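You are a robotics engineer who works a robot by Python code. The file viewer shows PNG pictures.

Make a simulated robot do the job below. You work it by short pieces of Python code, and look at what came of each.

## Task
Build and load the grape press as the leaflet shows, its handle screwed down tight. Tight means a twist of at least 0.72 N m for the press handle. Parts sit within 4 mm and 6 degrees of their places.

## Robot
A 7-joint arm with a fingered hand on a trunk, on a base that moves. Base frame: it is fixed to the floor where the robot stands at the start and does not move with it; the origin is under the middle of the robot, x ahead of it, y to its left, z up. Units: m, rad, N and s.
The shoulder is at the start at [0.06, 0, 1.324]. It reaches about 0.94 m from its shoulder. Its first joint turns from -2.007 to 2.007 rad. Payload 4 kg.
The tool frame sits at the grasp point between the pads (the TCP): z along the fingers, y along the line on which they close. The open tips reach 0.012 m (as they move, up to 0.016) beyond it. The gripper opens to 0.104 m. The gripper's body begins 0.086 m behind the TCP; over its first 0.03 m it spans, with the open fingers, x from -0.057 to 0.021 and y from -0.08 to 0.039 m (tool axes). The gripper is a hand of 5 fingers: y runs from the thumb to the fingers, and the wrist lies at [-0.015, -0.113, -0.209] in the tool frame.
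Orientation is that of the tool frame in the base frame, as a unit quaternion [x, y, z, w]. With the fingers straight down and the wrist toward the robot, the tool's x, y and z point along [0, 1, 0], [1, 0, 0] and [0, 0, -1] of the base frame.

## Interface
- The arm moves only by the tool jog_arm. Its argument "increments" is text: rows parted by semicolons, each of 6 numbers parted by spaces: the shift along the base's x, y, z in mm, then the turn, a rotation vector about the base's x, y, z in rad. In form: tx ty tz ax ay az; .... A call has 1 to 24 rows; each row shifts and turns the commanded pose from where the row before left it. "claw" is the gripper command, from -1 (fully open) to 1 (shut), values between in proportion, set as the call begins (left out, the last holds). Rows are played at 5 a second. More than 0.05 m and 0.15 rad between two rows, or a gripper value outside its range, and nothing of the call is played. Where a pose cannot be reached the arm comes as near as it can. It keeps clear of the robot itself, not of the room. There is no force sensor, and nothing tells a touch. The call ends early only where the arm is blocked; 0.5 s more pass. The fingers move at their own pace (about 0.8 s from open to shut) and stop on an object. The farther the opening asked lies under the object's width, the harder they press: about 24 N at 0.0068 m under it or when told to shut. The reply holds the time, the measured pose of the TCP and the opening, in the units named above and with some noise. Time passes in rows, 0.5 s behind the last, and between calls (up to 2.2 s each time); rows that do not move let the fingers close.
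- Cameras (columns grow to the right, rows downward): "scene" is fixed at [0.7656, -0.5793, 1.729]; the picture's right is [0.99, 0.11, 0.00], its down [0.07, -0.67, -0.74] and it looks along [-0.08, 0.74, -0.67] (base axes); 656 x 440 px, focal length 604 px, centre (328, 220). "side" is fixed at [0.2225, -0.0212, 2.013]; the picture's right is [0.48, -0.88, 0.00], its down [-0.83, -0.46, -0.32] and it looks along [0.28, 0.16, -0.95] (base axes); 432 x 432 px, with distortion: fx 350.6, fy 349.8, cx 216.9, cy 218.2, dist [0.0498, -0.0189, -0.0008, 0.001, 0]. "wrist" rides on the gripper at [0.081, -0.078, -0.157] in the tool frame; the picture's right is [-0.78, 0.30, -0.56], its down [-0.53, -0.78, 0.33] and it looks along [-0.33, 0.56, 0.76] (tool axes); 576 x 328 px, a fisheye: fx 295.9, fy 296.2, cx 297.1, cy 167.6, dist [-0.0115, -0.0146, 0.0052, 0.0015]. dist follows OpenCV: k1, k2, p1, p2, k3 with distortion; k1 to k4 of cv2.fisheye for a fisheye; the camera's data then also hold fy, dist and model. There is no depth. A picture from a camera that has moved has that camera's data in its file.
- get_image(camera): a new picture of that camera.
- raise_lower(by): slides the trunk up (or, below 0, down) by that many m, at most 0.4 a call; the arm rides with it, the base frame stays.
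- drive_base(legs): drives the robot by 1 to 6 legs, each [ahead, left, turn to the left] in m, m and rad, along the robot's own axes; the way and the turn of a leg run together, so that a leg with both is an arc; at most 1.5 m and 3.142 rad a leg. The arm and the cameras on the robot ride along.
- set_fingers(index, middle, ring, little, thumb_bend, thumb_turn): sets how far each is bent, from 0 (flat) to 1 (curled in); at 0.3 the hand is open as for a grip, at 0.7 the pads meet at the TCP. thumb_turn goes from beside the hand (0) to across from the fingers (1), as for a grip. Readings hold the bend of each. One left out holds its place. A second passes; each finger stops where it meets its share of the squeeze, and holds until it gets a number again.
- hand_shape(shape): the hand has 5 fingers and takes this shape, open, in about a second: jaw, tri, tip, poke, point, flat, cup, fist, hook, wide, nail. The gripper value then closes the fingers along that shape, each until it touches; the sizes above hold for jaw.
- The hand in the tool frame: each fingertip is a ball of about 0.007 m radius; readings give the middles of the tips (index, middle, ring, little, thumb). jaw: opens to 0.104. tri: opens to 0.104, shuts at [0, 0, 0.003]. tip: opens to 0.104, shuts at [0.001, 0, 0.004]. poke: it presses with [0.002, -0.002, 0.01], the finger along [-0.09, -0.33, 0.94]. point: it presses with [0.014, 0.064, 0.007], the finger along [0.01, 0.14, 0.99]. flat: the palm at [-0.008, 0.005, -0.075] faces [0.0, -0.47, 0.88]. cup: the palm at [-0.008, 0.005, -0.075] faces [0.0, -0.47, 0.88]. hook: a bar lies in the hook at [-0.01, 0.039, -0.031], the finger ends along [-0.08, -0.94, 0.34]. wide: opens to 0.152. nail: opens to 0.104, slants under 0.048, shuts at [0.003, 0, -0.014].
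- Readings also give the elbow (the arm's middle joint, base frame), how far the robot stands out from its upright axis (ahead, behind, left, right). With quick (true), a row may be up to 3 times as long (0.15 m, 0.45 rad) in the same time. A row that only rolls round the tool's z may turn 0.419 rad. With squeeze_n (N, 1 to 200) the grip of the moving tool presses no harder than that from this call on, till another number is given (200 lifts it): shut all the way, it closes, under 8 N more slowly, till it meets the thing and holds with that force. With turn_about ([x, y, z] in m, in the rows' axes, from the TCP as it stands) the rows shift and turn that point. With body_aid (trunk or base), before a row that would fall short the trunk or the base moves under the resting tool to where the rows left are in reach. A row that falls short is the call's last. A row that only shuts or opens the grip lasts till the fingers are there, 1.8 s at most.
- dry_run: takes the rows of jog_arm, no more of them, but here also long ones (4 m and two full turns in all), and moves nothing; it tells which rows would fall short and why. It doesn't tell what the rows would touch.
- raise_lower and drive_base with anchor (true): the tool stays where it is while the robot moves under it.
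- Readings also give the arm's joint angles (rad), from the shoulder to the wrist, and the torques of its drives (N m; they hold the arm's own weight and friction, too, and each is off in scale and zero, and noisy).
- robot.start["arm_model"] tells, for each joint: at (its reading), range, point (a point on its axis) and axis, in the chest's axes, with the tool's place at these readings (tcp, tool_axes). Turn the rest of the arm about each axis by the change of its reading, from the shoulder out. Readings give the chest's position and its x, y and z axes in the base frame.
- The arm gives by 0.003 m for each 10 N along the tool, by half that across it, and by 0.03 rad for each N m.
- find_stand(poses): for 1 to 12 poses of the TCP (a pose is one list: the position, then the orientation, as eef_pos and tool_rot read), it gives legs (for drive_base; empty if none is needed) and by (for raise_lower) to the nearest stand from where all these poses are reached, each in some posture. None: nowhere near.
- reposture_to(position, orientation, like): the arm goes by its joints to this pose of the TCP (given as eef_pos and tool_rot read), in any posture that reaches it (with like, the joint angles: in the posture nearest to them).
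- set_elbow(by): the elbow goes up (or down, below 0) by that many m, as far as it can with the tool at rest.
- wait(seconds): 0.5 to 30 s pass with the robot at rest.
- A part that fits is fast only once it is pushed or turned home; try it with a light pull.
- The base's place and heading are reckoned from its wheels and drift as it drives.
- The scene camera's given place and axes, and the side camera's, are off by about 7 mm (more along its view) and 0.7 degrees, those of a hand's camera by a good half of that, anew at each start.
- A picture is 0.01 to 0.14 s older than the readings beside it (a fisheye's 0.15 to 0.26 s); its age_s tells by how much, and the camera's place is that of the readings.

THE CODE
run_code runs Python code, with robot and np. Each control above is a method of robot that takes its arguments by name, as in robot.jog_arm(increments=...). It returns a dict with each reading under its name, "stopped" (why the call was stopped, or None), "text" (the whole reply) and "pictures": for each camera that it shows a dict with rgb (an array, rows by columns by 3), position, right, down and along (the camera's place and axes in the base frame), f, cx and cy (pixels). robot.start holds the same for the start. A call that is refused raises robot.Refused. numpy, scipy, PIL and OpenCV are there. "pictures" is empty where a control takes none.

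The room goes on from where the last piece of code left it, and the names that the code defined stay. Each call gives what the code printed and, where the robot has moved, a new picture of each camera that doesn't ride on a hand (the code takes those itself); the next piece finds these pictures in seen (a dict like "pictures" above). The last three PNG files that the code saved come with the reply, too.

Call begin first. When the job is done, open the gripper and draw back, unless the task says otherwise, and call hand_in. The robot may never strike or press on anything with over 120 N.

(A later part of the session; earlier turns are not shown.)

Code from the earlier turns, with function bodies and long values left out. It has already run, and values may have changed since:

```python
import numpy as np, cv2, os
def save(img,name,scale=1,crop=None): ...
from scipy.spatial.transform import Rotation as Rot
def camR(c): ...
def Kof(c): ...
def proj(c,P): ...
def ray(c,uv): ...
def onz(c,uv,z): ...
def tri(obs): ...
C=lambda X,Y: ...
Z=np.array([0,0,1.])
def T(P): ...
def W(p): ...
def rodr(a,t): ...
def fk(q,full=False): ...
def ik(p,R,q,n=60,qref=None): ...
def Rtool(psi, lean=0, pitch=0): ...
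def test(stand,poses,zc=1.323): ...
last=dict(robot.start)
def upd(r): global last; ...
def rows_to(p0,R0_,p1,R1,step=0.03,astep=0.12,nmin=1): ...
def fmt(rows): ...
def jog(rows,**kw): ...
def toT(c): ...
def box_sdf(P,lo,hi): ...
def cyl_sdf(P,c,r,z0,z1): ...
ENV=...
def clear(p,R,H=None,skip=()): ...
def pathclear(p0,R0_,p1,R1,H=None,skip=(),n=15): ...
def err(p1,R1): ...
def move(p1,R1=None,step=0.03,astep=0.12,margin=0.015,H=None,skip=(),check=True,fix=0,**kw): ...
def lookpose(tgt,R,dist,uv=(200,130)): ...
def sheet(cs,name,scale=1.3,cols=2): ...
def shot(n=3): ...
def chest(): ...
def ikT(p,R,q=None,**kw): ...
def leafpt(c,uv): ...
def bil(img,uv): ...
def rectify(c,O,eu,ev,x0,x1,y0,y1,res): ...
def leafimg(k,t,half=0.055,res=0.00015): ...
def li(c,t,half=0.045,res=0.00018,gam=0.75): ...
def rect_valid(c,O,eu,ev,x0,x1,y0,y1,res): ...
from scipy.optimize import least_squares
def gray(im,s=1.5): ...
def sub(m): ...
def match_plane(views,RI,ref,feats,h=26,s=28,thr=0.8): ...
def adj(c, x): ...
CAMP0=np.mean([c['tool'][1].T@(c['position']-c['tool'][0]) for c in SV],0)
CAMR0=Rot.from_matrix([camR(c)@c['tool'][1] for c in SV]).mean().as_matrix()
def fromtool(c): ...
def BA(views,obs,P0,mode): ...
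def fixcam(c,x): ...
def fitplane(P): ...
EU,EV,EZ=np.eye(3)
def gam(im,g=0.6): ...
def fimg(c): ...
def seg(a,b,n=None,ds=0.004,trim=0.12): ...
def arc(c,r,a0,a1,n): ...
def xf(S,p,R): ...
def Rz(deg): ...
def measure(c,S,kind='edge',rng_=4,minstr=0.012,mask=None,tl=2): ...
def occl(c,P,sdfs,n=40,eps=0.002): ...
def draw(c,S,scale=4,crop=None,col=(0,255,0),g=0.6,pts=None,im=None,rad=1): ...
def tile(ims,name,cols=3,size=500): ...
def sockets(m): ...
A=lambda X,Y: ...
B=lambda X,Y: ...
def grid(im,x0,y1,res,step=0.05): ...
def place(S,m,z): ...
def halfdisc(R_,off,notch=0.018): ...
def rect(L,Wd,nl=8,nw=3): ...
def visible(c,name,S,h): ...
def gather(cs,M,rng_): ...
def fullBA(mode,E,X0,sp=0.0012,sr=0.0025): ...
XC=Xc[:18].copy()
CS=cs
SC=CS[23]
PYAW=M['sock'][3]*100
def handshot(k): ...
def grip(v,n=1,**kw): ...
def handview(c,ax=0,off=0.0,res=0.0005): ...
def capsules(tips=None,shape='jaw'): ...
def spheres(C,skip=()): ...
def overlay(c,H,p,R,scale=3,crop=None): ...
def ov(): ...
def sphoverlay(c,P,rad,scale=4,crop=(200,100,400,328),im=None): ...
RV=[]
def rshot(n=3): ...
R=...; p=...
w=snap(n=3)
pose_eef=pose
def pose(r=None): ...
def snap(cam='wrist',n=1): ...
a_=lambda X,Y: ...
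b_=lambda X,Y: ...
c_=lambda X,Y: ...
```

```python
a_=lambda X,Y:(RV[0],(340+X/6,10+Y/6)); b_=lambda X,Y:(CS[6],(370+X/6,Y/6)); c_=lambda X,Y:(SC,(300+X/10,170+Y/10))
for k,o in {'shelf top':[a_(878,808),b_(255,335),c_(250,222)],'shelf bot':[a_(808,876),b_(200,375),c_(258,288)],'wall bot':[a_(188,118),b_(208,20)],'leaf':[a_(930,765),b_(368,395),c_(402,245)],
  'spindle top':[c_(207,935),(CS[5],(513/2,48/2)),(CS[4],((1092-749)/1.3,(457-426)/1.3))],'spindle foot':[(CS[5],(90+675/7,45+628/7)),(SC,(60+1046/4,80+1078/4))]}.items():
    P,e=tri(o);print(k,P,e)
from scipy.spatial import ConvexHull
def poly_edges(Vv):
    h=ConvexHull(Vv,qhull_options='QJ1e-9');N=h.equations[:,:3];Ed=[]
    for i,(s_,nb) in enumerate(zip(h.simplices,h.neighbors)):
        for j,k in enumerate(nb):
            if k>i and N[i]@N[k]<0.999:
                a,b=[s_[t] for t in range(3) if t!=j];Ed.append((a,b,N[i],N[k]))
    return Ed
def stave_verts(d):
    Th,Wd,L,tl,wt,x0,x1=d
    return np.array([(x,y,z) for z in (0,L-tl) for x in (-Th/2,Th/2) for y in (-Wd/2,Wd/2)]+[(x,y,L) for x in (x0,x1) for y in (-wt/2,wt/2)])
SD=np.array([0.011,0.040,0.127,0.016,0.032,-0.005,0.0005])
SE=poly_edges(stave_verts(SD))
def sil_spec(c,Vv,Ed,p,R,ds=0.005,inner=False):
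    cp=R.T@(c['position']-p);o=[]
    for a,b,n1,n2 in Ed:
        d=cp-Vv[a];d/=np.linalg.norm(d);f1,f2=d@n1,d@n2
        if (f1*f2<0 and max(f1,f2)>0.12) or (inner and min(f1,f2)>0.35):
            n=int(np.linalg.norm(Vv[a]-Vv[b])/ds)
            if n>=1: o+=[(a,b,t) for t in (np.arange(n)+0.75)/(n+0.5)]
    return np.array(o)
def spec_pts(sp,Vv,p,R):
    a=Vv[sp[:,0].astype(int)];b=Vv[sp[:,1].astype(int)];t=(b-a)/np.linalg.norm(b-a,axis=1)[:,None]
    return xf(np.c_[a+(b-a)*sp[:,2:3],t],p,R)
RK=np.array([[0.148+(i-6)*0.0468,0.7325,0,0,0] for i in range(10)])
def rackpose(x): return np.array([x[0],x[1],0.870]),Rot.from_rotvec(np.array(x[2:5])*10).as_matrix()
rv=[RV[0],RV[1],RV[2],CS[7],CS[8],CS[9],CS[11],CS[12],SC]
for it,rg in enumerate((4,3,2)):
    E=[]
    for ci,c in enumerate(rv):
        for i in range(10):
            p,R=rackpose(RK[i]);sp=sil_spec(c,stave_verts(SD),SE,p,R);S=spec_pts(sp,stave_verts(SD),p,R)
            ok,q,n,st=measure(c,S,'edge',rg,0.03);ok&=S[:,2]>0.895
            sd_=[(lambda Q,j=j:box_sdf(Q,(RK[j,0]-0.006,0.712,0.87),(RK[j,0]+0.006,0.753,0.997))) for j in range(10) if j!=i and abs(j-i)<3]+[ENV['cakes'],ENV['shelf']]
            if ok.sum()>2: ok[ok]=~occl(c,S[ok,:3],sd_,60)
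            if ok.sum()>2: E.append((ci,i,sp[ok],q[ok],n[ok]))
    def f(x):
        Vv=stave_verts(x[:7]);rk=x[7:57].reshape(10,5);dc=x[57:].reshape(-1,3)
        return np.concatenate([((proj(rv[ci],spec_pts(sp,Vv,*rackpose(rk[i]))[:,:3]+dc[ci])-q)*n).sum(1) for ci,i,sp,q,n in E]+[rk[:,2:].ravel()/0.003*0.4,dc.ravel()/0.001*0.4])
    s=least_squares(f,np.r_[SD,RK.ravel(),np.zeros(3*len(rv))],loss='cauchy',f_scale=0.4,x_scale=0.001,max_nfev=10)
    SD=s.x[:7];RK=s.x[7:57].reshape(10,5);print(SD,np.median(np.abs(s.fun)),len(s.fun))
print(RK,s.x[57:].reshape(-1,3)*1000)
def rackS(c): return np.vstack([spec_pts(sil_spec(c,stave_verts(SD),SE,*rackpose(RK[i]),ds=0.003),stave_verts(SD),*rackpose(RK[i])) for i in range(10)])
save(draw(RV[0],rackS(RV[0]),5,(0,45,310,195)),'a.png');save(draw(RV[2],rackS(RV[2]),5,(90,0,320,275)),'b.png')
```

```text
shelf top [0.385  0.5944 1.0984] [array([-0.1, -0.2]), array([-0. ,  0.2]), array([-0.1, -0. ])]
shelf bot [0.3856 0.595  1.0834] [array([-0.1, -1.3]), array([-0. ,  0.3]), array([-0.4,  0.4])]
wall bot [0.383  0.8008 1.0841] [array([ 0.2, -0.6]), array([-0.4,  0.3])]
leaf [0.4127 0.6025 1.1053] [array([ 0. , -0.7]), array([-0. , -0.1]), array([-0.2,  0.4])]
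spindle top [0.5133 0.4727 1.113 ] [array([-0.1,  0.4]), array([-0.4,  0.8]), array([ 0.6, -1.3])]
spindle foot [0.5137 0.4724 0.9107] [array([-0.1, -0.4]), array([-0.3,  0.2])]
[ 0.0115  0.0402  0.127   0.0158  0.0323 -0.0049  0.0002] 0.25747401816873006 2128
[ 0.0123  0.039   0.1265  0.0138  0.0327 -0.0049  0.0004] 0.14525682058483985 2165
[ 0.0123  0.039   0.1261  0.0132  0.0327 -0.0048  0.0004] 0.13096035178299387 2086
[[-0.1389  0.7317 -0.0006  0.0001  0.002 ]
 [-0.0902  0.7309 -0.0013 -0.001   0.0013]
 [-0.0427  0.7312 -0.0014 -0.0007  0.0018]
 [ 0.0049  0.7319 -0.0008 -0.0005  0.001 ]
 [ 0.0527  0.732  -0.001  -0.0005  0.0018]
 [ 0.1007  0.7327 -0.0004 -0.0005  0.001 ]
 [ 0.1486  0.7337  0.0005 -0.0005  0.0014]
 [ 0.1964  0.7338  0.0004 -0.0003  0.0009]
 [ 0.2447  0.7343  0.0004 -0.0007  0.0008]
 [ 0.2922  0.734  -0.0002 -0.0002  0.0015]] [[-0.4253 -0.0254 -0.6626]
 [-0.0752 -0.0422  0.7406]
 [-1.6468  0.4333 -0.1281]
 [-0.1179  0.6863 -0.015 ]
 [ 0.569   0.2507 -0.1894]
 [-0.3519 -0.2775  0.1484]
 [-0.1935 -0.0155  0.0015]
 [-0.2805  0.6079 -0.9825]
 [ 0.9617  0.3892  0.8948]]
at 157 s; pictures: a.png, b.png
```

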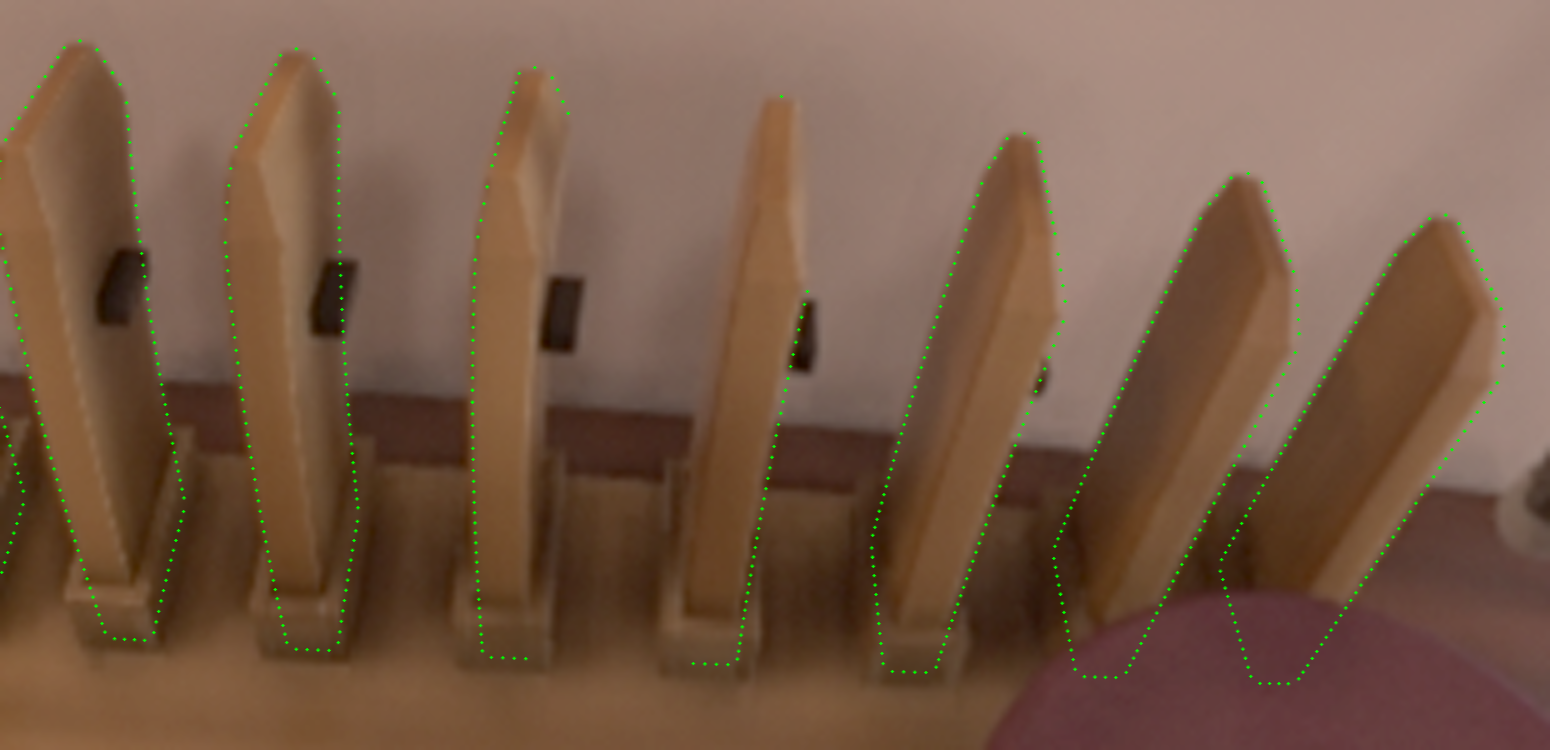

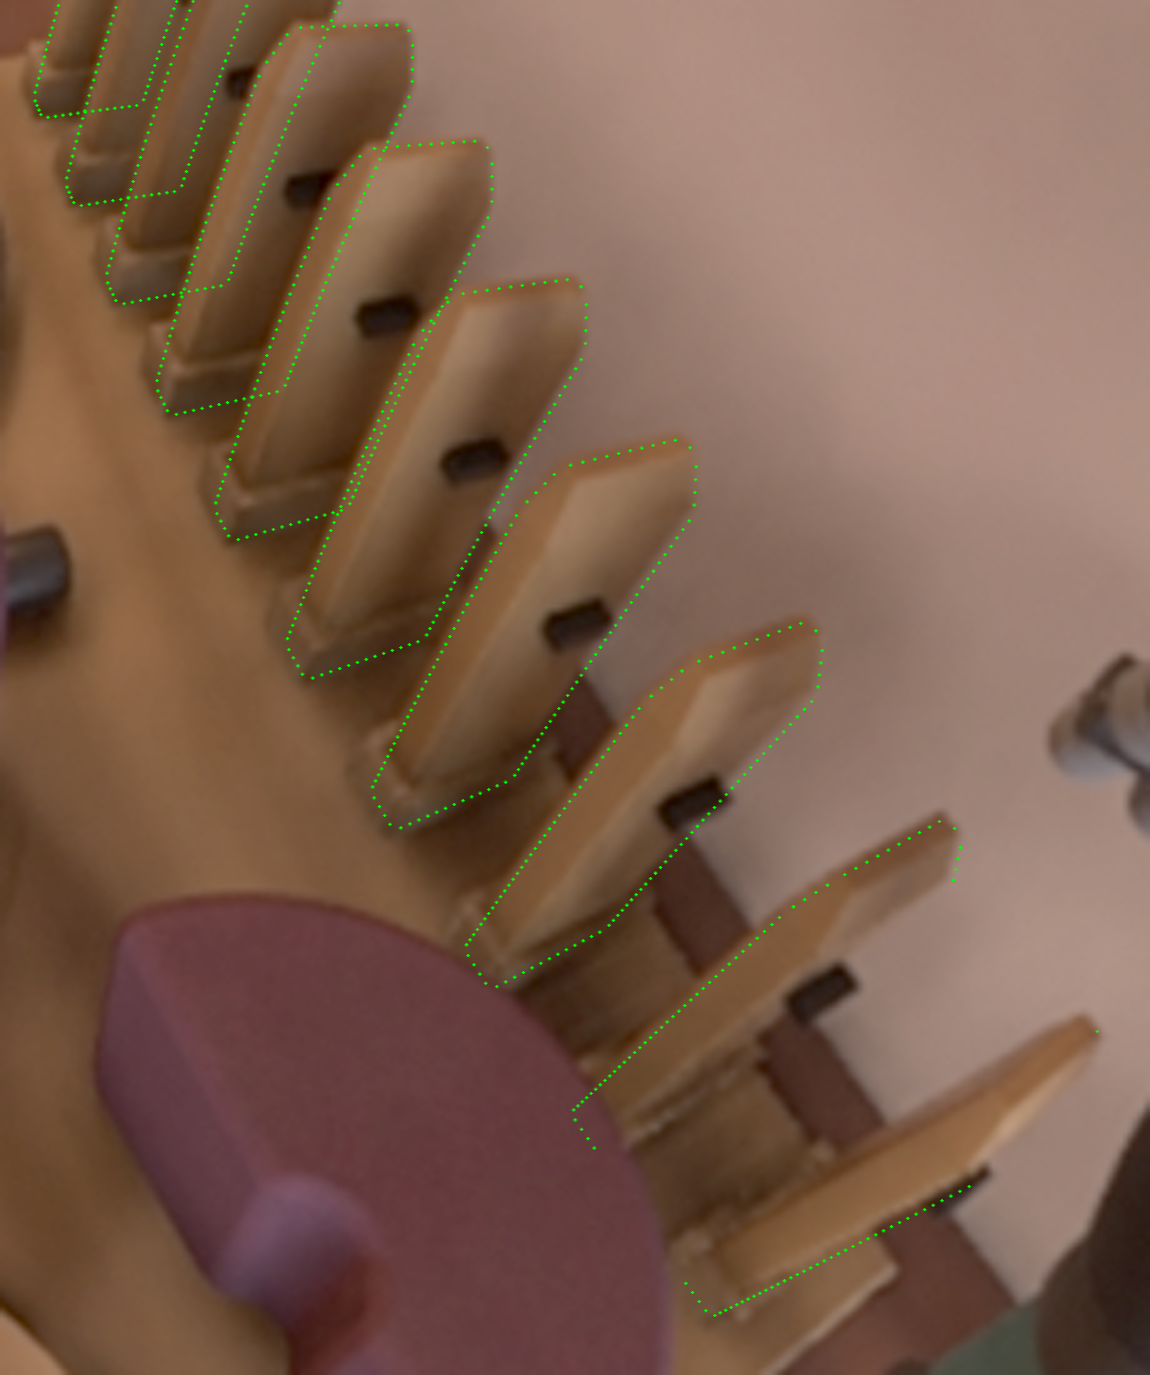

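```python
ZF=0.9107;ZR=0.9338;ZB=0.870;RS=0.0818
PC=np.array([0.5141,0.4725,0])
ENV.update({'shelf':lambda P:box_sdf(P,(0.385,0.5947,1.083),(0.86,0.82,1.0985)),'spindle':lambda P:cyl_sdf(P,PC,0.008,0.9,1.115)})
def tritips(w_):
    y=w_/2+0.007
    return [[0.0077,y,0.004],[-0.0094,y,0.004],[-0.0245,-0.0067,-0.055],[-0.0371,-0.0078,-0.0614],[0.0004,-y,0.0033]]
def caps2(*a,**k):
    C=[c for c in capsules(*a,**k) if c[4] not in('cam','wrist','cuff')]
    return C+[((-0.015,-0.066,-0.146),(-0.015,-0.085,-0.172),0.036,0.036,'cuff'),((-0.015,-0.113,-0.209),(-0.015,-0.113,-0.209),0.046,0.046,'wrist'),
        ((0.085,-0.083,-0.165),(0.087,-0.087,-0.170),0.02,0.02,'cam'),((0.085,-0.088,-0.17),(0.02,-0.07,-0.15),0.009,0.009,'cam'),((0.08,-0.10,-0.185),(0.04,-0.10,-0.18),0.012,0.012,'cam')]
def hand(tips=None,skip=()): return spheres(caps2(tips),skip)
def clears(p,R,H,keys):
    P=H[:,:3]@R.T+p;return {k:round(float((ENV[k](P)-H[:,3]).min()*1000),1) for k in keys}
def sockpose(th,tilt=0,side=0,up=0):
    R=Rz(th+PYAW);p=PC+R[:,0]*RS+Z*(ZF+up)
    return p,R@rodr(EV,-np.radians(tilt))@rodr(EU,np.radians(side))
def stavegrasp(kind,lean,pitch=0,depth=0.024):
    R=Rtool(0 if kind=='A' else 180,lean,pitch);return np.array([0,0,0.126-depth])-R@[0,0,0.004],R
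H=hand(tritips(0.012));Ho=hand(tritips(0.024))
for kind,lean in [('A',-10),('A',-14),('A',-18),('B',0),('B',10),('B',20)]:
    g,G=stavegrasp(kind,lean);print(kind,lean,clears(np.array([0.29 if kind=='A' else 0.05,0.734,ZB])+g,G,Ho,['wall','shelf','leaflet']))
for th,kind in [(54,'A'),(90,'A'),(126,'A'),(162,'A'),(162,'B'),(126,'B')]:
    for lean in ((-16,0,15,30) if kind=='A' else (-15,0,15)):
        o=[]
        for tilt,pitch in ((0,0),(4,0),(4,6)):
            g,G=stavegrasp(kind,lean,pitch if kind=='A' else -pitch);cl=[]
            for up in (0.027,0.0):
                p,R=sockpose(th,tilt,0,up);cl.append(clears(p+R@g,R@G,H,['shelf','leaflet','spindle']))
            o.append({k:min(c[k] for c in cl) for k in cl[0]})
        print(th,kind,lean,[list(x.values()) for x in o])
```

```text
A -10 {'wall': -9.5, 'shelf': 62.4, 'leaflet': 90.3}
A -14 {'wall': 3.7, 'shelf': 63.1, 'leaflet': 91.1}
A -18 {'wall': 17.0, 'shelf': 63.8, 'leaflet': 91.6}
B 0 {'wall': 5.0, 'shelf': 192.3, 'leaflet': 199.0}
B 10 {'wall': 23.2, 'shelf': 192.0, 'leaflet': 199.0}
B 20 {'wall': 35.0, 'shelf': 189.6, 'leaflet': 199.0}
54 A -16 [[19.0, 28.0, 16.8], [27.4, 35.0, 7.8], [31.9, 38.6, 2.0]]
54 A 0 [[11.9, 20.0, 7.6], [20.2, 28.1, -4.2], [24.2, 31.2, -12.8]]
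54 A 15 [[5.7, 11.7, 9.9], [13.7, 20.7, -1.6], [17.1, 24.8, -10.6]]
54 A 30 [[-4.6, 2.3, 19.0], [5.4, 11.4, 9.7], [10.8, 17.0, 1.3]]
90 A -16 [[-7.7, 1.6, 16.8], [0.8, 11.5, 7.8], [4.8, 15.8, 2.0]]
90 A 0 [[-8.3, 0.4, 7.6], [0.4, 10.3, -4.2], [5.2, 14.2, -12.8]]
90 A 15 [[-8.6, 0.3, 9.9], [0.5, 10.1, -1.6], [5.3, 13.9, -10.6]]
90 A 30 [[-8.2, 1.5, 19.0], [0.5, 11.0, 9.7], [5.2, 14.8, 1.3]]
126 A -16 [[-9.9, -0.0, 16.8], [0.1, 8.6, 7.8], [7.6, 14.7, 2.0]]
126 A 0 [[4.3, 9.1, 7.6], [15.1, 19.9, -4.2], [20.2, 25.6, -12.8]]
126 A 15 [[14.7, 21.7, 9.9], [22.9, 30.9, -1.6], [27.4, 34.3, -10.6]]
126 A 30 [[21.3, 31.5, 19.0], [29.3, 37.8, 9.7], [34.3, 41.6, 1.3]]
162 A -16 [[16.4, 23.9, 16.8], [20.1, 27.2, 7.8], [22.7, 29.5, 2.0]]
162 A 0 [[38.6, 43.7, 7.6], [42.7, 47.8, -4.2], [45.7, 50.7, -12.8]]
162 A 15 [[56.3, 61.5, 9.9], [59.8, 65.1, -1.6], [62.1, 67.4, -10.6]]
162 A 30 [[73.7, 79.0, 19.0], [77.4, 82.7, 9.7], [80.1, 85.4, 1.3]]
162 B -15 [[86.9, 64.3, 27.9], [90.4, 72.3, 17.8], [92.5, 82.1, 13.7]]
162 B 0 [[63.2, 17.6, 24.9], [68.3, 25.5, 15.4], [74.8, 33.7, 11.9]]
162 B 15 [[35.4, -7.3, 23.8], [40.6, -22.5, 13.8], [46.8, -17.2, 10.0]]
126 B -15 [[23.9, 4.5, 27.9], [34.7, 21.7, 17.8], [40.3, 38.9, 13.7]]
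126 B 0 [[17.0, -28.1, 24.9], [25.8, -11.8, 15.4], [31.1, 5.1, 11.9]]
126 B 15 [[3.2, -63.7, 23.8], [13.0, -48.7, 13.8], [20.3, -33.0, 10.0]]
at 157 s; pictures: none, as the robot has not moved
```

```python
FP={}
for b in (0.0,0.1,0.2,0.3,0.4,0.5,0.6):
    r=upd(robot.set_fingers(index=b,middle=b,ring=b,little=b,thumb_bend=b,thumb_turn=1.0));FP[b]=np.array(r['fingertips']);print(b,r['bend'],r['gripper_width'],r['fingertips'])
for bf,bt in ((0.3,0.7),(0.3,0.8),(0.3,0.9),(0.7,0.3),(0.8,0.3)):
    r=upd(robot.set_fingers(index=bf,middle=bf,ring=bf,little=bf,thumb_bend=bt));print(bf,bt,r['bend'],r['fingertips'])
upd(robot.hand_shape(shape='jaw'))
def cake_verts(d):
    R_,off,Hh,ch=d;o=[]
    for z,sh in ((0.0,ch),(ch,0),(Hh-ch,0),(Hh,ch)):
        r_=R_-sh;y0=off+sh;a0=np.arcsin((y0+ch)/r_)
        o+=[(r_*np.cos(a),r_*np.sin(a),z) for a in np.linspace(a0,np.pi-a0,25)]+[(s_*(r_*np.cos(a0)-ch*0.9),y0,z) for s_ in (1,-1)]
    return np.array(o)
def hull_sil(c,Vv,p,R,ds=4.0):
    uv=proj(c,Vv@R.T+p);d=(Vv@R.T+p-c['position']);ax=d.mean(0);ax/=np.linalg.norm(ax);e1=np.cross(ax,[0.3,0.2,0.9]);e1/=np.linalg.norm(e1);e2=np.cross(ax,e1)
    h=ConvexHull(np.c_[d@e1,d@e2]/(d@ax)[:,None]).vertices;o=[]
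    for a,b in zip(h,np.roll(h,-1)):
        n=int(round(np.linalg.norm(uv[a]-uv[b])/ds))
        o+=[(a,b,t) for t in (np.arange(n)+0.5)/max(n,1)]
    return np.array(o)
CD=np.array([0.0672,0.003,0.0868,0.002]);CK=np.array([[0.2474,0.6078,0.0387],[0.0835,0.5567,-0.8958]])
cv_=[RV[0],RV[2],CS[0],CS[6],CS[7],CS[8],CS[9],CS[10],CS[11],CS[12],CS[13],CS[22],SC]
def ckp(x): return np.array([x[0],x[1],ZB]),Rz(x[2]*100)
for rg in (3,2):
    E=[]
    for ci,c in enumerate(cv_):
        for i in range(2):
            Vv=cake_verts(CD);sp=hull_sil(c,Vv,*ckp(CK[i]));S=spec_pts(sp,Vv,*ckp(CK[i]));ok,q,n,st=measure(c,S,'edge',rg,0.04)
            if ok.sum()>2: E.append((ci,i,sp[ok],q[ok],n[ok]))
    def f(x):
        Vv=cake_verts(x[:4]);ck=x[4:10].reshape(2,3);dc=x[10:].reshape(-1,3)
        return np.concatenate([((proj(cv_[ci],spec_pts(sp,Vv,*ckp(ck[i]))[:,:3]+dc[ci])-q)*n).sum(1) for ci,i,sp,q,n in E]+[dc.ravel()/0.0007*0.4])
    s=least_squares(f,np.r_[CD,CK.ravel(),np.zeros(3*len(cv_))],loss='cauchy',f_scale=0.4,x_scale=0.001,max_nfev=10)
    CD=s.x[:4];CK=s.x[4:10].reshape(2,3);print(CD,CK,np.median(np.abs(s.fun)))
def silS(c,Vv,p,R,ds=3): return spec_pts(hull_sil(c,Vv,p,R,ds),Vv,p,R)
tile([draw(c,np.vstack([silS(c,cake_verts(CD),*ckp(CK[i])) for i in range(2)])) for c in (CS[7],CS[12],CS[22],SC)],'a.png',2,700)
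```

```text
0.0 [0.17, 0.07, 0.0, 0.2, 0.01, 0.98] 0.1421 [[0.0109, 0.0779, -0.008], [-0.0106, 0.0965, -0.0129], [-0.0327, 0.0977, -0.0236], [-0.0496, 0.0631, -0.0228], [0.0019, -0.0797, -0.0078]]
0.1 [0.1, 0.1, 0.1, 0.09, 0.13, 0.98] 0.1464 [[0.0103, 0.0861, -0.0129], [-0.0096, 0.0934, -0.007], [-0.0319, 0.0872, -0.0138], [-0.0505, 0.0709, -0.0301], [0.0009, -0.0755, -0.0054]]
0.2 [0.2, 0.2, 0.2, 0.19, 0.23, 0.97] 0.1255 [[0.0084, 0.0722, -0.0043], [-0.011, 0.0767, -0.0003], [-0.0295, 0.0737, -0.0051], [-0.0468, 0.0656, -0.025], [0.0022, -0.0681, -0.0023]]
0.3 [0.3, 0.3, 0.3, 0.3, 0.34, 0.97] 0.1039 [[0.0059, 0.0591, 0.0024], [-0.0107, 0.0593, 0.0038], [-0.0268, 0.0593, -0.0002], [-0.0428, 0.057, -0.0185], [0.0007, -0.059, 0.0023]]
0.4 [0.3, 0.4, 0.39, 0.41, 0.39, 0.98] 0.0912 [[0.0069, 0.059, 0.0037], [-0.0107, 0.0459, 0.0044], [-0.0269, 0.0474, 0.0004], [-0.0432, 0.046, -0.0142], [0.0001, -0.0467, 0.0024]]
0.5 [0.34, 0.5, 0.5, 0.4, 0.48, 1.0] 0.0724 [[0.0069, 0.0531, 0.0051], [-0.0105, 0.0336, 0.0032], [-0.027, 0.0339, -0.001], [-0.0446, 0.0479, -0.0137], [-0.0007, -0.0343, 0.0031]]
0.6 [0.42, 0.6, 0.6, 0.53, 0.6, 1.0] 0.045 [[0.0068, 0.0382, 0.0081], [-0.0105, 0.0199, 0.0037], [-0.0282, 0.0209, 0.0003], [-0.0449, 0.0304, -0.01], [-0.0007, -0.0209, 0.003]]
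0.3 0.7 [0.31, 0.3, 0.3, 0.32, 0.73, 1.0] [[0.0068, 0.057, 0.003], [-0.0106, 0.059, 0.0039], [-0.0272, 0.0603, -0.0004], [-0.0435, 0.0574, -0.0192], [0.0003, -0.0079, 0.003]]
0.3 0.8 [0.31, 0.3, 0.3, 0.33, 0.82, 1.0] [[0.0068, 0.057, 0.003], [-0.0106, 0.059, 0.0039], [-0.028, 0.0602, 0.0001], [-0.0429, 0.0535, -0.0169], [0.0037, 0.0113, -0.0054]]
0.3 0.9 [0.31, 0.3, 0.3, 0.32, 1.0, 0.7] [[0.0068, 0.057, 0.003], [-0.0106, 0.059, 0.0039], [-0.028, 0.0602, 0.0001], [-0.0429, 0.0553, -0.0176], [0.0137, 0.0208, -0.014]]
0.7 0.3 [0.7, 0.61, 0.67, 0.58, 0.34, 0.95] [[0.0067, 0.0066, 0.0044], [-0.0109, 0.0168, 0.0062], [-0.0281, 0.0104, 0.0007], [-0.0478, 0.0194, -0.009], [0.0051, -0.0589, 0.0013]]
0.8 0.3 [0.77, 0.8, 0.8, 0.74, 0.3, 0.98] [[0.0052, -0.0082, -0.0081], [-0.0103, -0.0089, -0.0154], [-0.0252, -0.0109, -0.0198], [-0.0375, 0.0004, -0.0149], [0.0008, -0.0592, 0.0015]]
[0.0689 0.0027 0.0854 0.0042] [[ 0.2483  0.6099  0.0214]
 [ 0.0834  0.5568 -0.8968]] 0.29039472834088786
[0.0691 0.0031 0.085  0.0042] [[ 0.2482  0.6102  0.0044]
 [ 0.0832  0.5569 -0.8963]] 0.21005145512579798
at 172 s; pictures: scene, side, a.png
```

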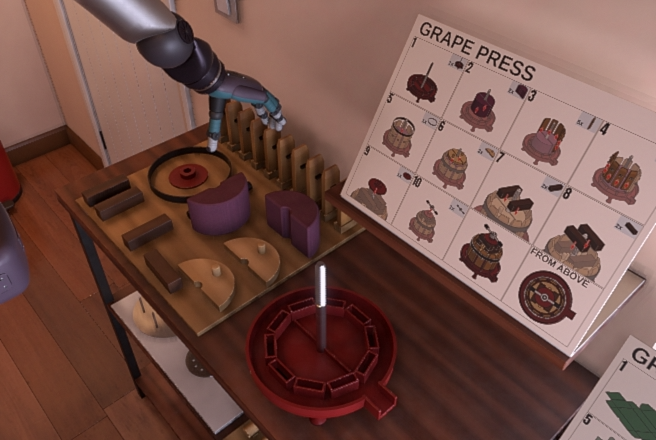

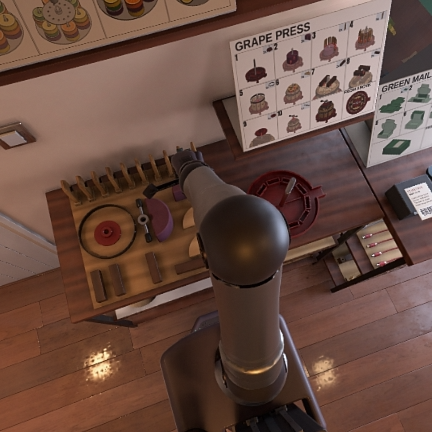

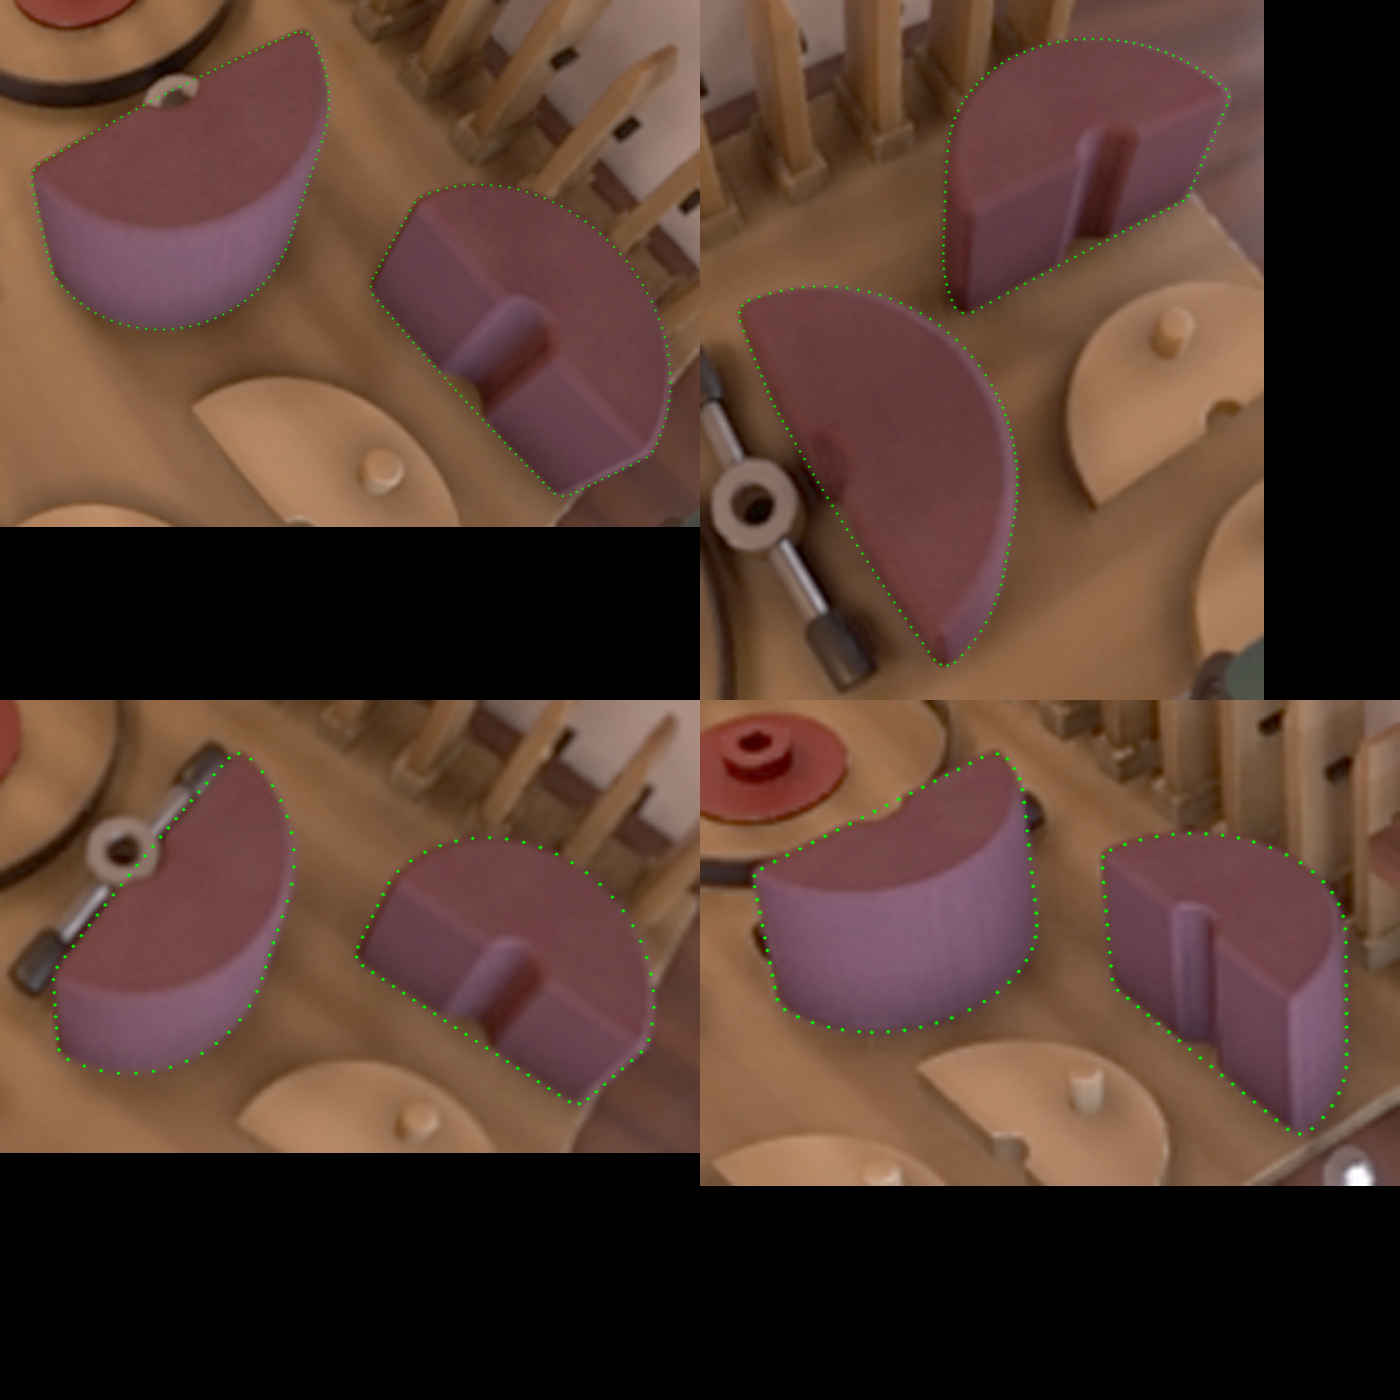

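```python
def jawtips(w_):
    y=w_/2+0.007;z=np.interp(y,[0,0.06,0.073,0.083],[0.004,0.003,-0.004,-0.014])
    return [[0.006,y,z],[-0.0108,y,z],[-0.0275,y,z-0.004],[-0.043,y,np.interp(y,[0,0.04,0.06,0.08],[-0.012,-0.012,-0.019,-0.036])],[0,-y,z]]
def cakeA_grasp(a,psi,lean,depth):
    G=Rtool(psi,lean);t=np.array([a,0.003-0.007,0.085-depth]);y=G[:,1]
    f0=t+G[:,0]*-0.003
    s_=np.linspace(0.03,0.1,200);L=s_[np.argmin(np.abs(np.linalg.norm((f0+s_[:,None]*y)[:,:2],axis=1)-0.076))]
    return t+y*L/2-G[:,2]*0.003,G,L-0.014
for a,psi,lean in [(0.022,100,-12),(0.022,100,-18),(0.022,105,-12),(0.022,105,-18),(0.022,110,-15),(0.022,95,-15)]:
    g,G,w_=cakeA_grasp(a,psi,lean,0.022);p,R=ckp(CK[0])
    print(a,psi,lean,g,round(w_,3),clears(p+R@g,R@G,hand(jawtips(0.09)),['shelf','leaflet','rack','wall']),clears(p+R@g+[0,0,0.02],R@G,hand(jawtips(w_)),['shelf']),
      [clears(PC+Z*(ZF+up)+g,G,hand(jawtips(ww)),['shelf','spindle']) for up,ww in ((0,w_+0.016),(0.035,w_))])
for d,lean in [(0.02,-10),(0.02,-15),(0.02,-20),(0.016,-20),(0.024,-10)]:
    G=Rtool(180,lean);g=np.array([0,d,0.085-0.022]);p,R=ckp(CK[1]);p2,R2=PC+Z*ZF,Rz(180)
    print(d,lean,clears(p+R@g,R@G,hand(jawtips(0.15)),['rack','wall']),clears(p2+R2@g,R2@G,hand(jawtips(0.135)),['shelf','spindle']),ikT(p2+R2@g,R2@G))
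```

```text
0.022 100 -12 [0.0157 0.0355 0.0659] 0.066 {'shelf': 25.1, 'leaflet': 40.3, 'rack': -6.0, 'wall': 78.4} {'shelf': 27.2} [{'shelf': 50.0, 'spindle': 10.2}, {'shelf': 32.4, 'spindle': 6.3}]
0.022 100 -18 [0.016  0.0355 0.0659] 0.066 {'shelf': 8.2, 'leaflet': 22.7, 'rack': -4.0, 'wall': 77.9} {'shelf': 10.2} [{'shelf': 50.8, 'spindle': 10.2}, {'shelf': 32.9, 'spindle': 6.3}]
0.022 105 -12 [0.012  0.0358 0.0659] 0.068 {'shelf': 20.5, 'leaflet': 32.0, 'rack': -9.9, 'wall': 75.1} {'shelf': 24.1} [{'shelf': 48.4, 'spindle': 10.1}, {'shelf': 28.7, 'spindle': 6.3}]
0.022 105 -18 [0.0123 0.0359 0.0659] 0.068 {'shelf': 3.2, 'leaflet': 13.0, 'rack': -10.6, 'wall': 74.4} {'shelf': 6.3} [{'shelf': 48.6, 'spindle': 10.7}, {'shelf': 31.1, 'spindle': 6.3}]
0.022 110 -15 [0.0084 0.0356 0.0659] 0.07 {'shelf': 7.1, 'leaflet': 13.9, 'rack': -12.7, 'wall': 72.3} {'shelf': 12.5} [{'shelf': 46.4, 'spindle': 11.3}, {'shelf': 27.0, 'spindle': 6.3}]
0.022 95 -15 [0.0194 0.0348 0.0659] 0.064 {'shelf': 22.1, 'leaflet': 40.6, 'rack': -1.4, 'wall': 82.5} {'shelf': 22.8} [{'shelf': 52.7, 'spindle': 9.6}, {'shelf': 34.7, 'spindle': 6.3}]
0.02 -10 {'rack': 62.2, 'wall': 147.2} {'shelf': 81.7, 'spindle': 7.5} (array([-0.0451,  1.1526, -0.6451,  1.9119,  0.2242, -0.1218,  1.243 ]), np.float64(2.2887833992611187e-16), np.float64(3.273633590981433e-16))
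0.02 -15 {'rack': 62.1, 'wall': 147.1} {'shelf': 97.3, 'spindle': 15.5} (array([ 0.0068,  1.135 , -0.5934,  1.9542,  0.2363, -0.252 ,  1.2435]), np.float64(7.850462293418876e-17), np.float64(1.2375530431525596e-16))
0.02 -20 {'rack': 62.1, 'wall': 147.1} {'shelf': 112.8, 'spindle': 23.3} (array([ 0.0667,  1.1245, -0.5371,  1.9907,  0.2333, -0.3845,  1.2547]), np.float64(1.5700924586837752e-16), np.float64(2.159369856867702e-16))
0.016 -20 {'rack': 62.1, 'wall': 147.1} {'shelf': 109.2, 'spindle': 19.3} (array([ 0.061 ,  1.1268, -0.5399,  1.9801,  0.2387, -0.373 ,  1.2543]), np.float64(1.6653345369377348e-16), np.float64(1.8997356978908609e-16))
0.024 -10 {'rack': 62.1, 'wall': 147.1} {'shelf': 85.2, 'spindle': 11.5} (array([-0.0409,  1.1493, -0.6423,  1.9233,  0.2214, -0.1332,  1.2413]), np.float64(2.7194799110210365e-16), np.float64(2.814380410434507e-16))
at 172 s; pictures: none, as the robot has not moved
```

```python
inrack=set(range(10))
ENV['rack']=lambda P:np.min([box_sdf(P,(RK[i,0]-0.0065,RK[i,1]-0.020,0.87),(RK[i,0]+0.0065,RK[i,1]+0.020,0.997)) for i in inrack]+[box_sdf(P,(-0.15,0.708,0.86),(0.305,0.757,0.89))],0)
def cake_sdf(P,p,R):
    Q=(P-p)@R;return np.maximum(cyl_sdf(Q,(0,0),0.069,0,0.085),0.003-Q[:,1])
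CAKE=[ckp(CK[0]),ckp(CK[1])]
ENV['cakes']=lambda P:np.minimum(cake_sdf(P,*CAKE[0]),cake_sdf(P,*CAKE[1]))
ENV['low']=lambda P:box_sdf(P,(-0.165,0.355,0.86),(0.32,0.68,0.91))
def cakeA_grasp(a,psi,lean,pitch,depth):
    G=Rtool(psi,lean,pitch);t=np.array([a,0.003-0.007,0.085-depth]);y=G[:,1]
    f0=t+G[:,0]*-0.003
    s_=np.linspace(0.03,0.1,200);L=s_[np.argmin(np.abs(np.linalg.norm((f0+s_[:,None]*y)[:,:2],axis=1)-0.076))]
    return t+y*L/2-G[:,2]*0.003,G,L-0.014
for a,psi,lean,pitch in [(0.023,100,-13,0),(0.023,100,-13,6),(0.023,102,-14,8)]:
    g,G,w_=cakeA_grasp(a,psi,lean,pitch,0.028);p,R=CAKE[0]
    print(g,round(w_,3),clears(p+R@g,R@G,hand(jawtips(w_+0.012)),['shelf','leaflet','rack','cakes']),
      [clears(PC+Z*(ZF+up)+g,G,hand(jawtips(ww)),['shelf','spindle']) for up,ww in ((0,w_+0.016),(0.035,w_))])
gA,GA,wA=cakeA_grasp(0.023,100,-13,6,0.028)
def claw(w_,full=0.104): return float(np.clip(1-2*w_/full,-1,1))
def mv(p1,R1=None,**kw):
    kw.setdefault('H',hand());kw.setdefault('margin',0.008);return move(p1,R1,**kw)
grip(claw(wA+0.013),3);print(last['gripper_width'],last['fingertips'])
p,R=CAKE[0];pg,Rg=p+R@gA,R@GA
mv(pg+[-0.02,-0.02,0.09],Rg);mv(pg+[0,0,0.04],Rg,fix=2,step=0.015,margin=0.003);print(err(pg+[0,0,0.04],Rg),T(last['elbow']))
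w=rshot();save(draw(w,silS(w,cake_verts(CD),*CAKE[0]),2.5,(0,0,576,328)),'a.png')
```

```text
[0.0168 0.0353 0.0599] 0.066 {'shelf': 21.3, 'leaflet': 36.6, 'rack': -1.7, 'cakes': 0.7} [{'shelf': 53.8, 'spindle': 11.1}, {'shelf': 35.8, 'spindle': 7.3}]
[0.0178 0.0349 0.064 ] 0.066 {'shelf': 27.4, 'leaflet': 51.0, 'rack': 2.4, 'cakes': 3.3} [{'shelf': 55.4, 'spindle': 10.9}, {'shelf': 35.5, 'spindle': 7.3}]
[0.0168 0.0349 0.0653] 0.066 {'shelf': 25.0, 'leaflet': 49.2, 'rack': 1.7, 'cakes': 3.0} [{'shelf': 54.9, 'spindle': 11.0}, {'shelf': 34.5, 'spindle': 7.3}]
0.0781 [[0.0056, 0.0458, 0.0038], [-0.0106, 0.0455, 0.0032], [-0.0268, 0.0468, 0.0004], [-0.0432, 0.0481, -0.0136], [-0.0005, -0.0469, 0.0037]]
Traceback (most recent call last):
  File "code34", line 24, in <module>
    mv(pg+[-0.02,-0.02,0.09],Rg);mv(pg+[0,0,0.04],Rg,fix=2,step=0.015,margin=0.003);print(err(pg+[0,0,0.04],Rg),T(last['elbow']))
                                 ~~^^^^^^^^^^^^^^^^^^^^^^^^^^^^^^^^^^^^^^^^^^^^^^^^
  File "code34", line 21, in mv
    kw.setdefault('H',hand());kw.setdefault('margin',0.008);return move(p1,R1,**kw)
                                                                   ~~~~^^^^^^^^^^^^
  File "code8", line 51, in move
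    if d<min(margin,d0-0.001): raise RuntimeError(f'too near {k} {d:.3f}')
                               ^^^^^^^^^^^^^^^^^^^^^^^^^^^^^^^^^^^^^^^^^^^
RuntimeError: too near rack 0.002
at 175 s; pictures: scene, side
```

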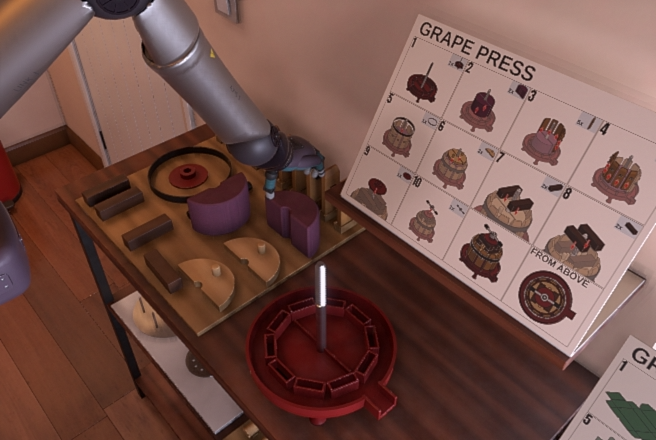

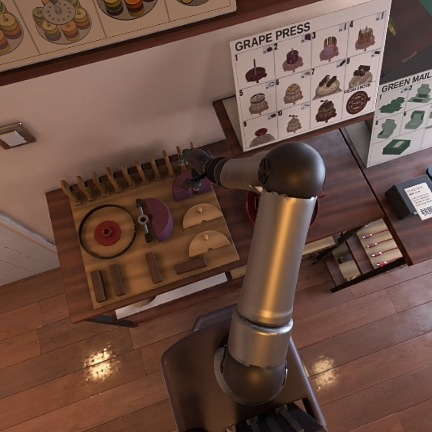

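```python
pg=pg+[0,-0.001,0]
mv(pg+[0,-0.003,0.04],Rg,step=0.015,margin=0.002)
for i in range(3):
    print(err(pg+[0,-0.003,0.04],Rg));mv(pg+[0,-0.003,0.04],Rg,margin=0.001)
print(err(pg+[0,-0.003,0.04],Rg))
w=rshot();save(draw(w,silS(w,cake_verts(CD),*CAKE[0]),2.5,(0,0,576,328)),'a.png')
```

```text
(array([-1.3193, -0.8376,  1.7917]), array([-0.09  ,  0.1212, -0.3595]))
(array([ 0.1371, -0.6232, -0.4233]), array([0.0854, 0.1695, 0.0461]))
(array([-0.0481,  0.0213,  0.2391]), array([-0.2665, -0.2144,  0.0976]))
(array([-1.0902, -0.4956,  1.0009]), array([0.095 , 0.1543, 0.1262]))
at 179 s; pictures: scene, side, a.png
```

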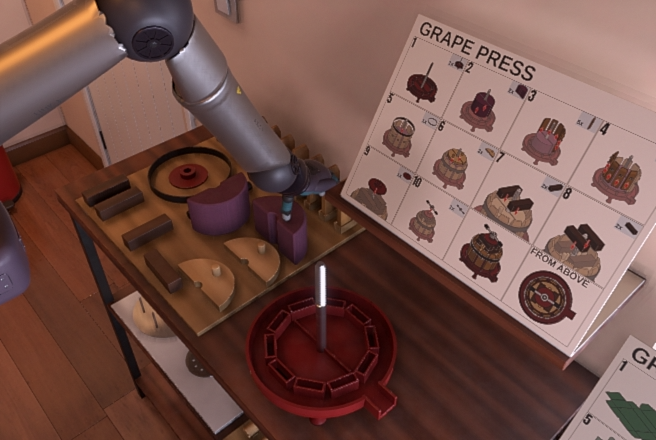

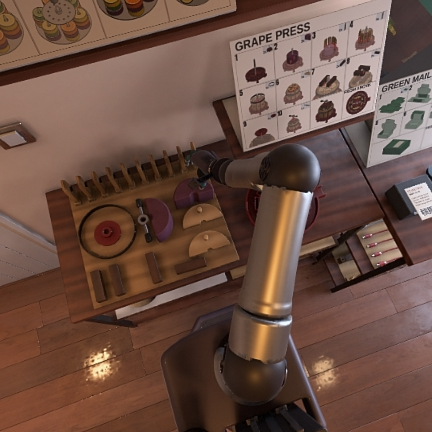

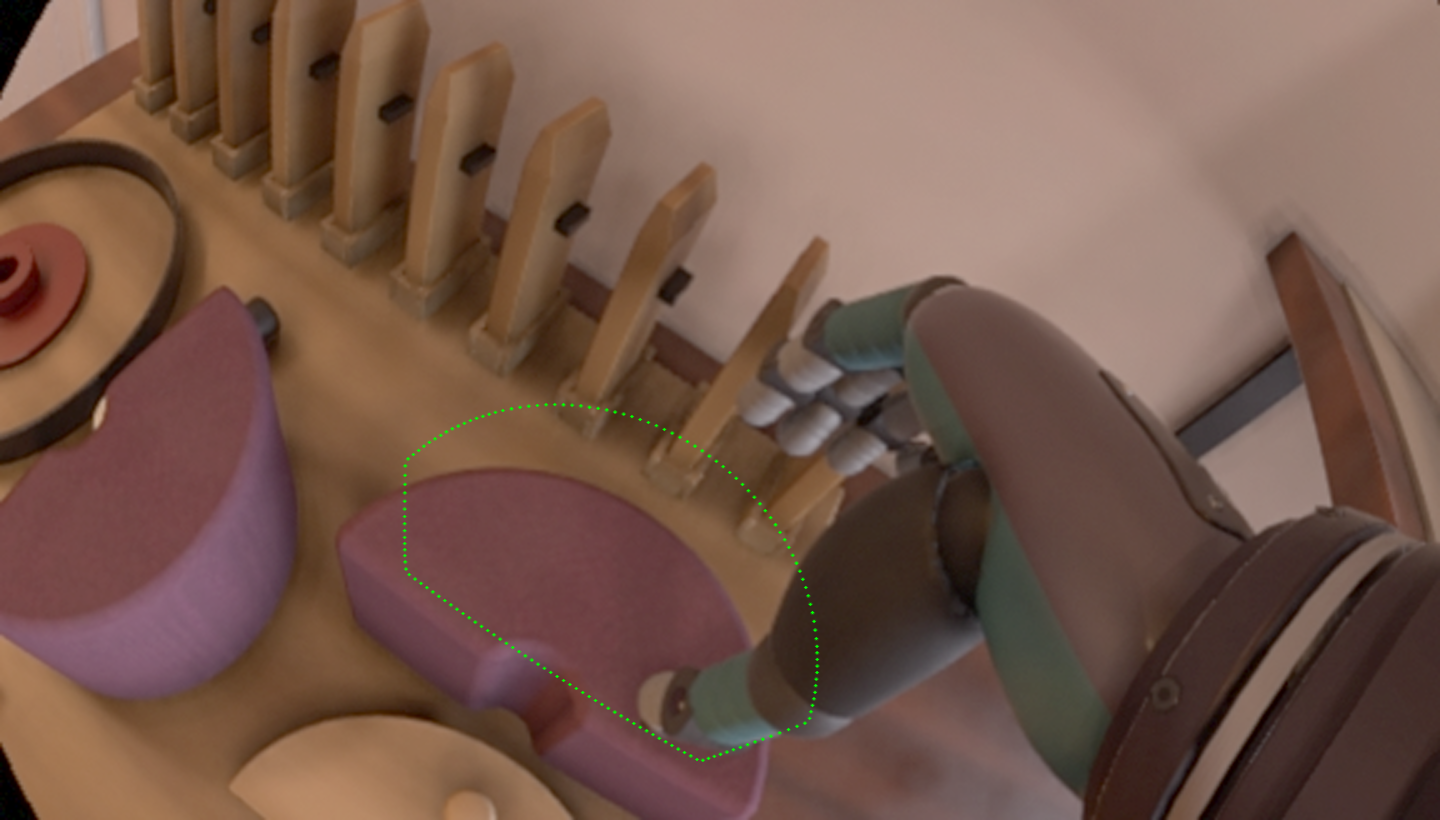

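```python
print(last['text']);print(pose()[0],pose_eef()[0])
s2=snap('scene',3);w=snap(n=2)
def fit_hull(cams,Vv,p,R,dof='planar',rgs=(6,4,2.5),minstr=0.035,filt=None,prior=(0.02,0.3),verbose=True):
    p0,R0_=p.copy(),R.copy();x=np.zeros(6);idx={'planar':[0,1,5],'full':[0,1,2,3,4,5],'xyzyaw':[0,1,2,5]}[dof] if isinstance(dof,str) else dof
    def P_(y):
        x=np.zeros(6);x[idx]=y;return p0+x[:3],Rot.from_rotvec(x[3:]).as_matrix()@R0_
    y=np.zeros(len(idx));pw=np.array([prior[0]]*3+[prior[1]]*3)[idx]
    for rg in rgs:
        E=[]
        for c in cams:
            sp=hull_sil(c,Vv,*P_(y),3);S=spec_pts(sp,Vv,*P_(y));ok,q,n,st=measure(c,S,'edge',rg,minstr)
            if filt: ok&=filt(c,S)
            if ok.sum()>2: E.append((c,sp[ok],q[ok],n[ok]))
        f=lambda y:np.concatenate([((proj(c,spec_pts(sp,Vv,*P_(y))[:,:3])-q)*n).sum(1) for c,sp,q,n in E]+[y/pw*0.4])
        s=least_squares(f,y,loss='cauchy',f_scale=max(0.4,rg/6),x_scale=pw);y=s.x
    if verbose: print('fit n',len(s.fun),'med',np.median(np.abs(s.fun)).round(2),'inl',(np.abs(s.fun)<0.7).mean().round(2))
    return P_(y)
def yawof(R): return np.degrees(np.arctan2(R[1,0],R[0,0]))
pc,Rc=fit_hull([w,s2],cake_verts(CD),CAKE[0][0]+[-0.003,-0.028,0],CAKE[0][1],'full',(10,8,5,3));print(pc,np.degrees(Rot.from_matrix(Rc).as_rotvec()))
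save(draw(s2,silS(s2,cake_verts(CD),pc,Rc),6,(170,110,370,290)),'a.png');save(draw(w,silS(w,cake_verts(CD),pc,Rc),2.5,(0,0,576,328)),'b.png')
save(overlay(s2,hand(),*pose(),6,(200,110,380,280)),'c.png')
```

```text
time: 178.6
eef_pos: [0.6269, 0.3007, 0.9746]
tool_rot: [0.275, 0.954, 0.079, -0.094]
gripper_width: 0.0781
shape: jaw
bend: [0.4, 0.4, 0.39, 0.4, 0.4, 0.99]
fingertips: [[0.0056, 0.0458, 0.0038], [-0.0106, 0.0455, 0.0032], [-0.0268, 0.0468, 0.0004], [-0.0432, 0.0481, -0.0136], [-0.0005, -0.0469, 0.0037]]
joint angles: [0.52, 1.141, 0.318, 1.587, -1.225, -0.297, 0.737]
joint torques: [-0.31, -20.31, 1.71, -3.18, 0.29, -0.98, -0.02]
elbow: [0.5131, 0.0094, 1.4657]
trunk travel left (down, up): [-0.904, 0.086]
robot x, y, heading: [0.1697, -0.139, 0.849]
stands out: [0.702, 0.276, 0.276, 0.276]
chest position: [0.174, -0.1357, 1.3219]
chest axes: [[0.664, 0.7478, -0.0019], [-0.7478, 0.664, 0.0001], [0.0013, 0.0014, 1.0]]
[0.2667 0.642  0.9732] [0.2658 0.6425 0.9746]
fit n 180 med 0.22 inl 0.76
[0.2434 0.5806 0.8682] [-0.1385  2.2256 -0.5976]
at 179 s; pictures: a.png, b.png, c.png
```

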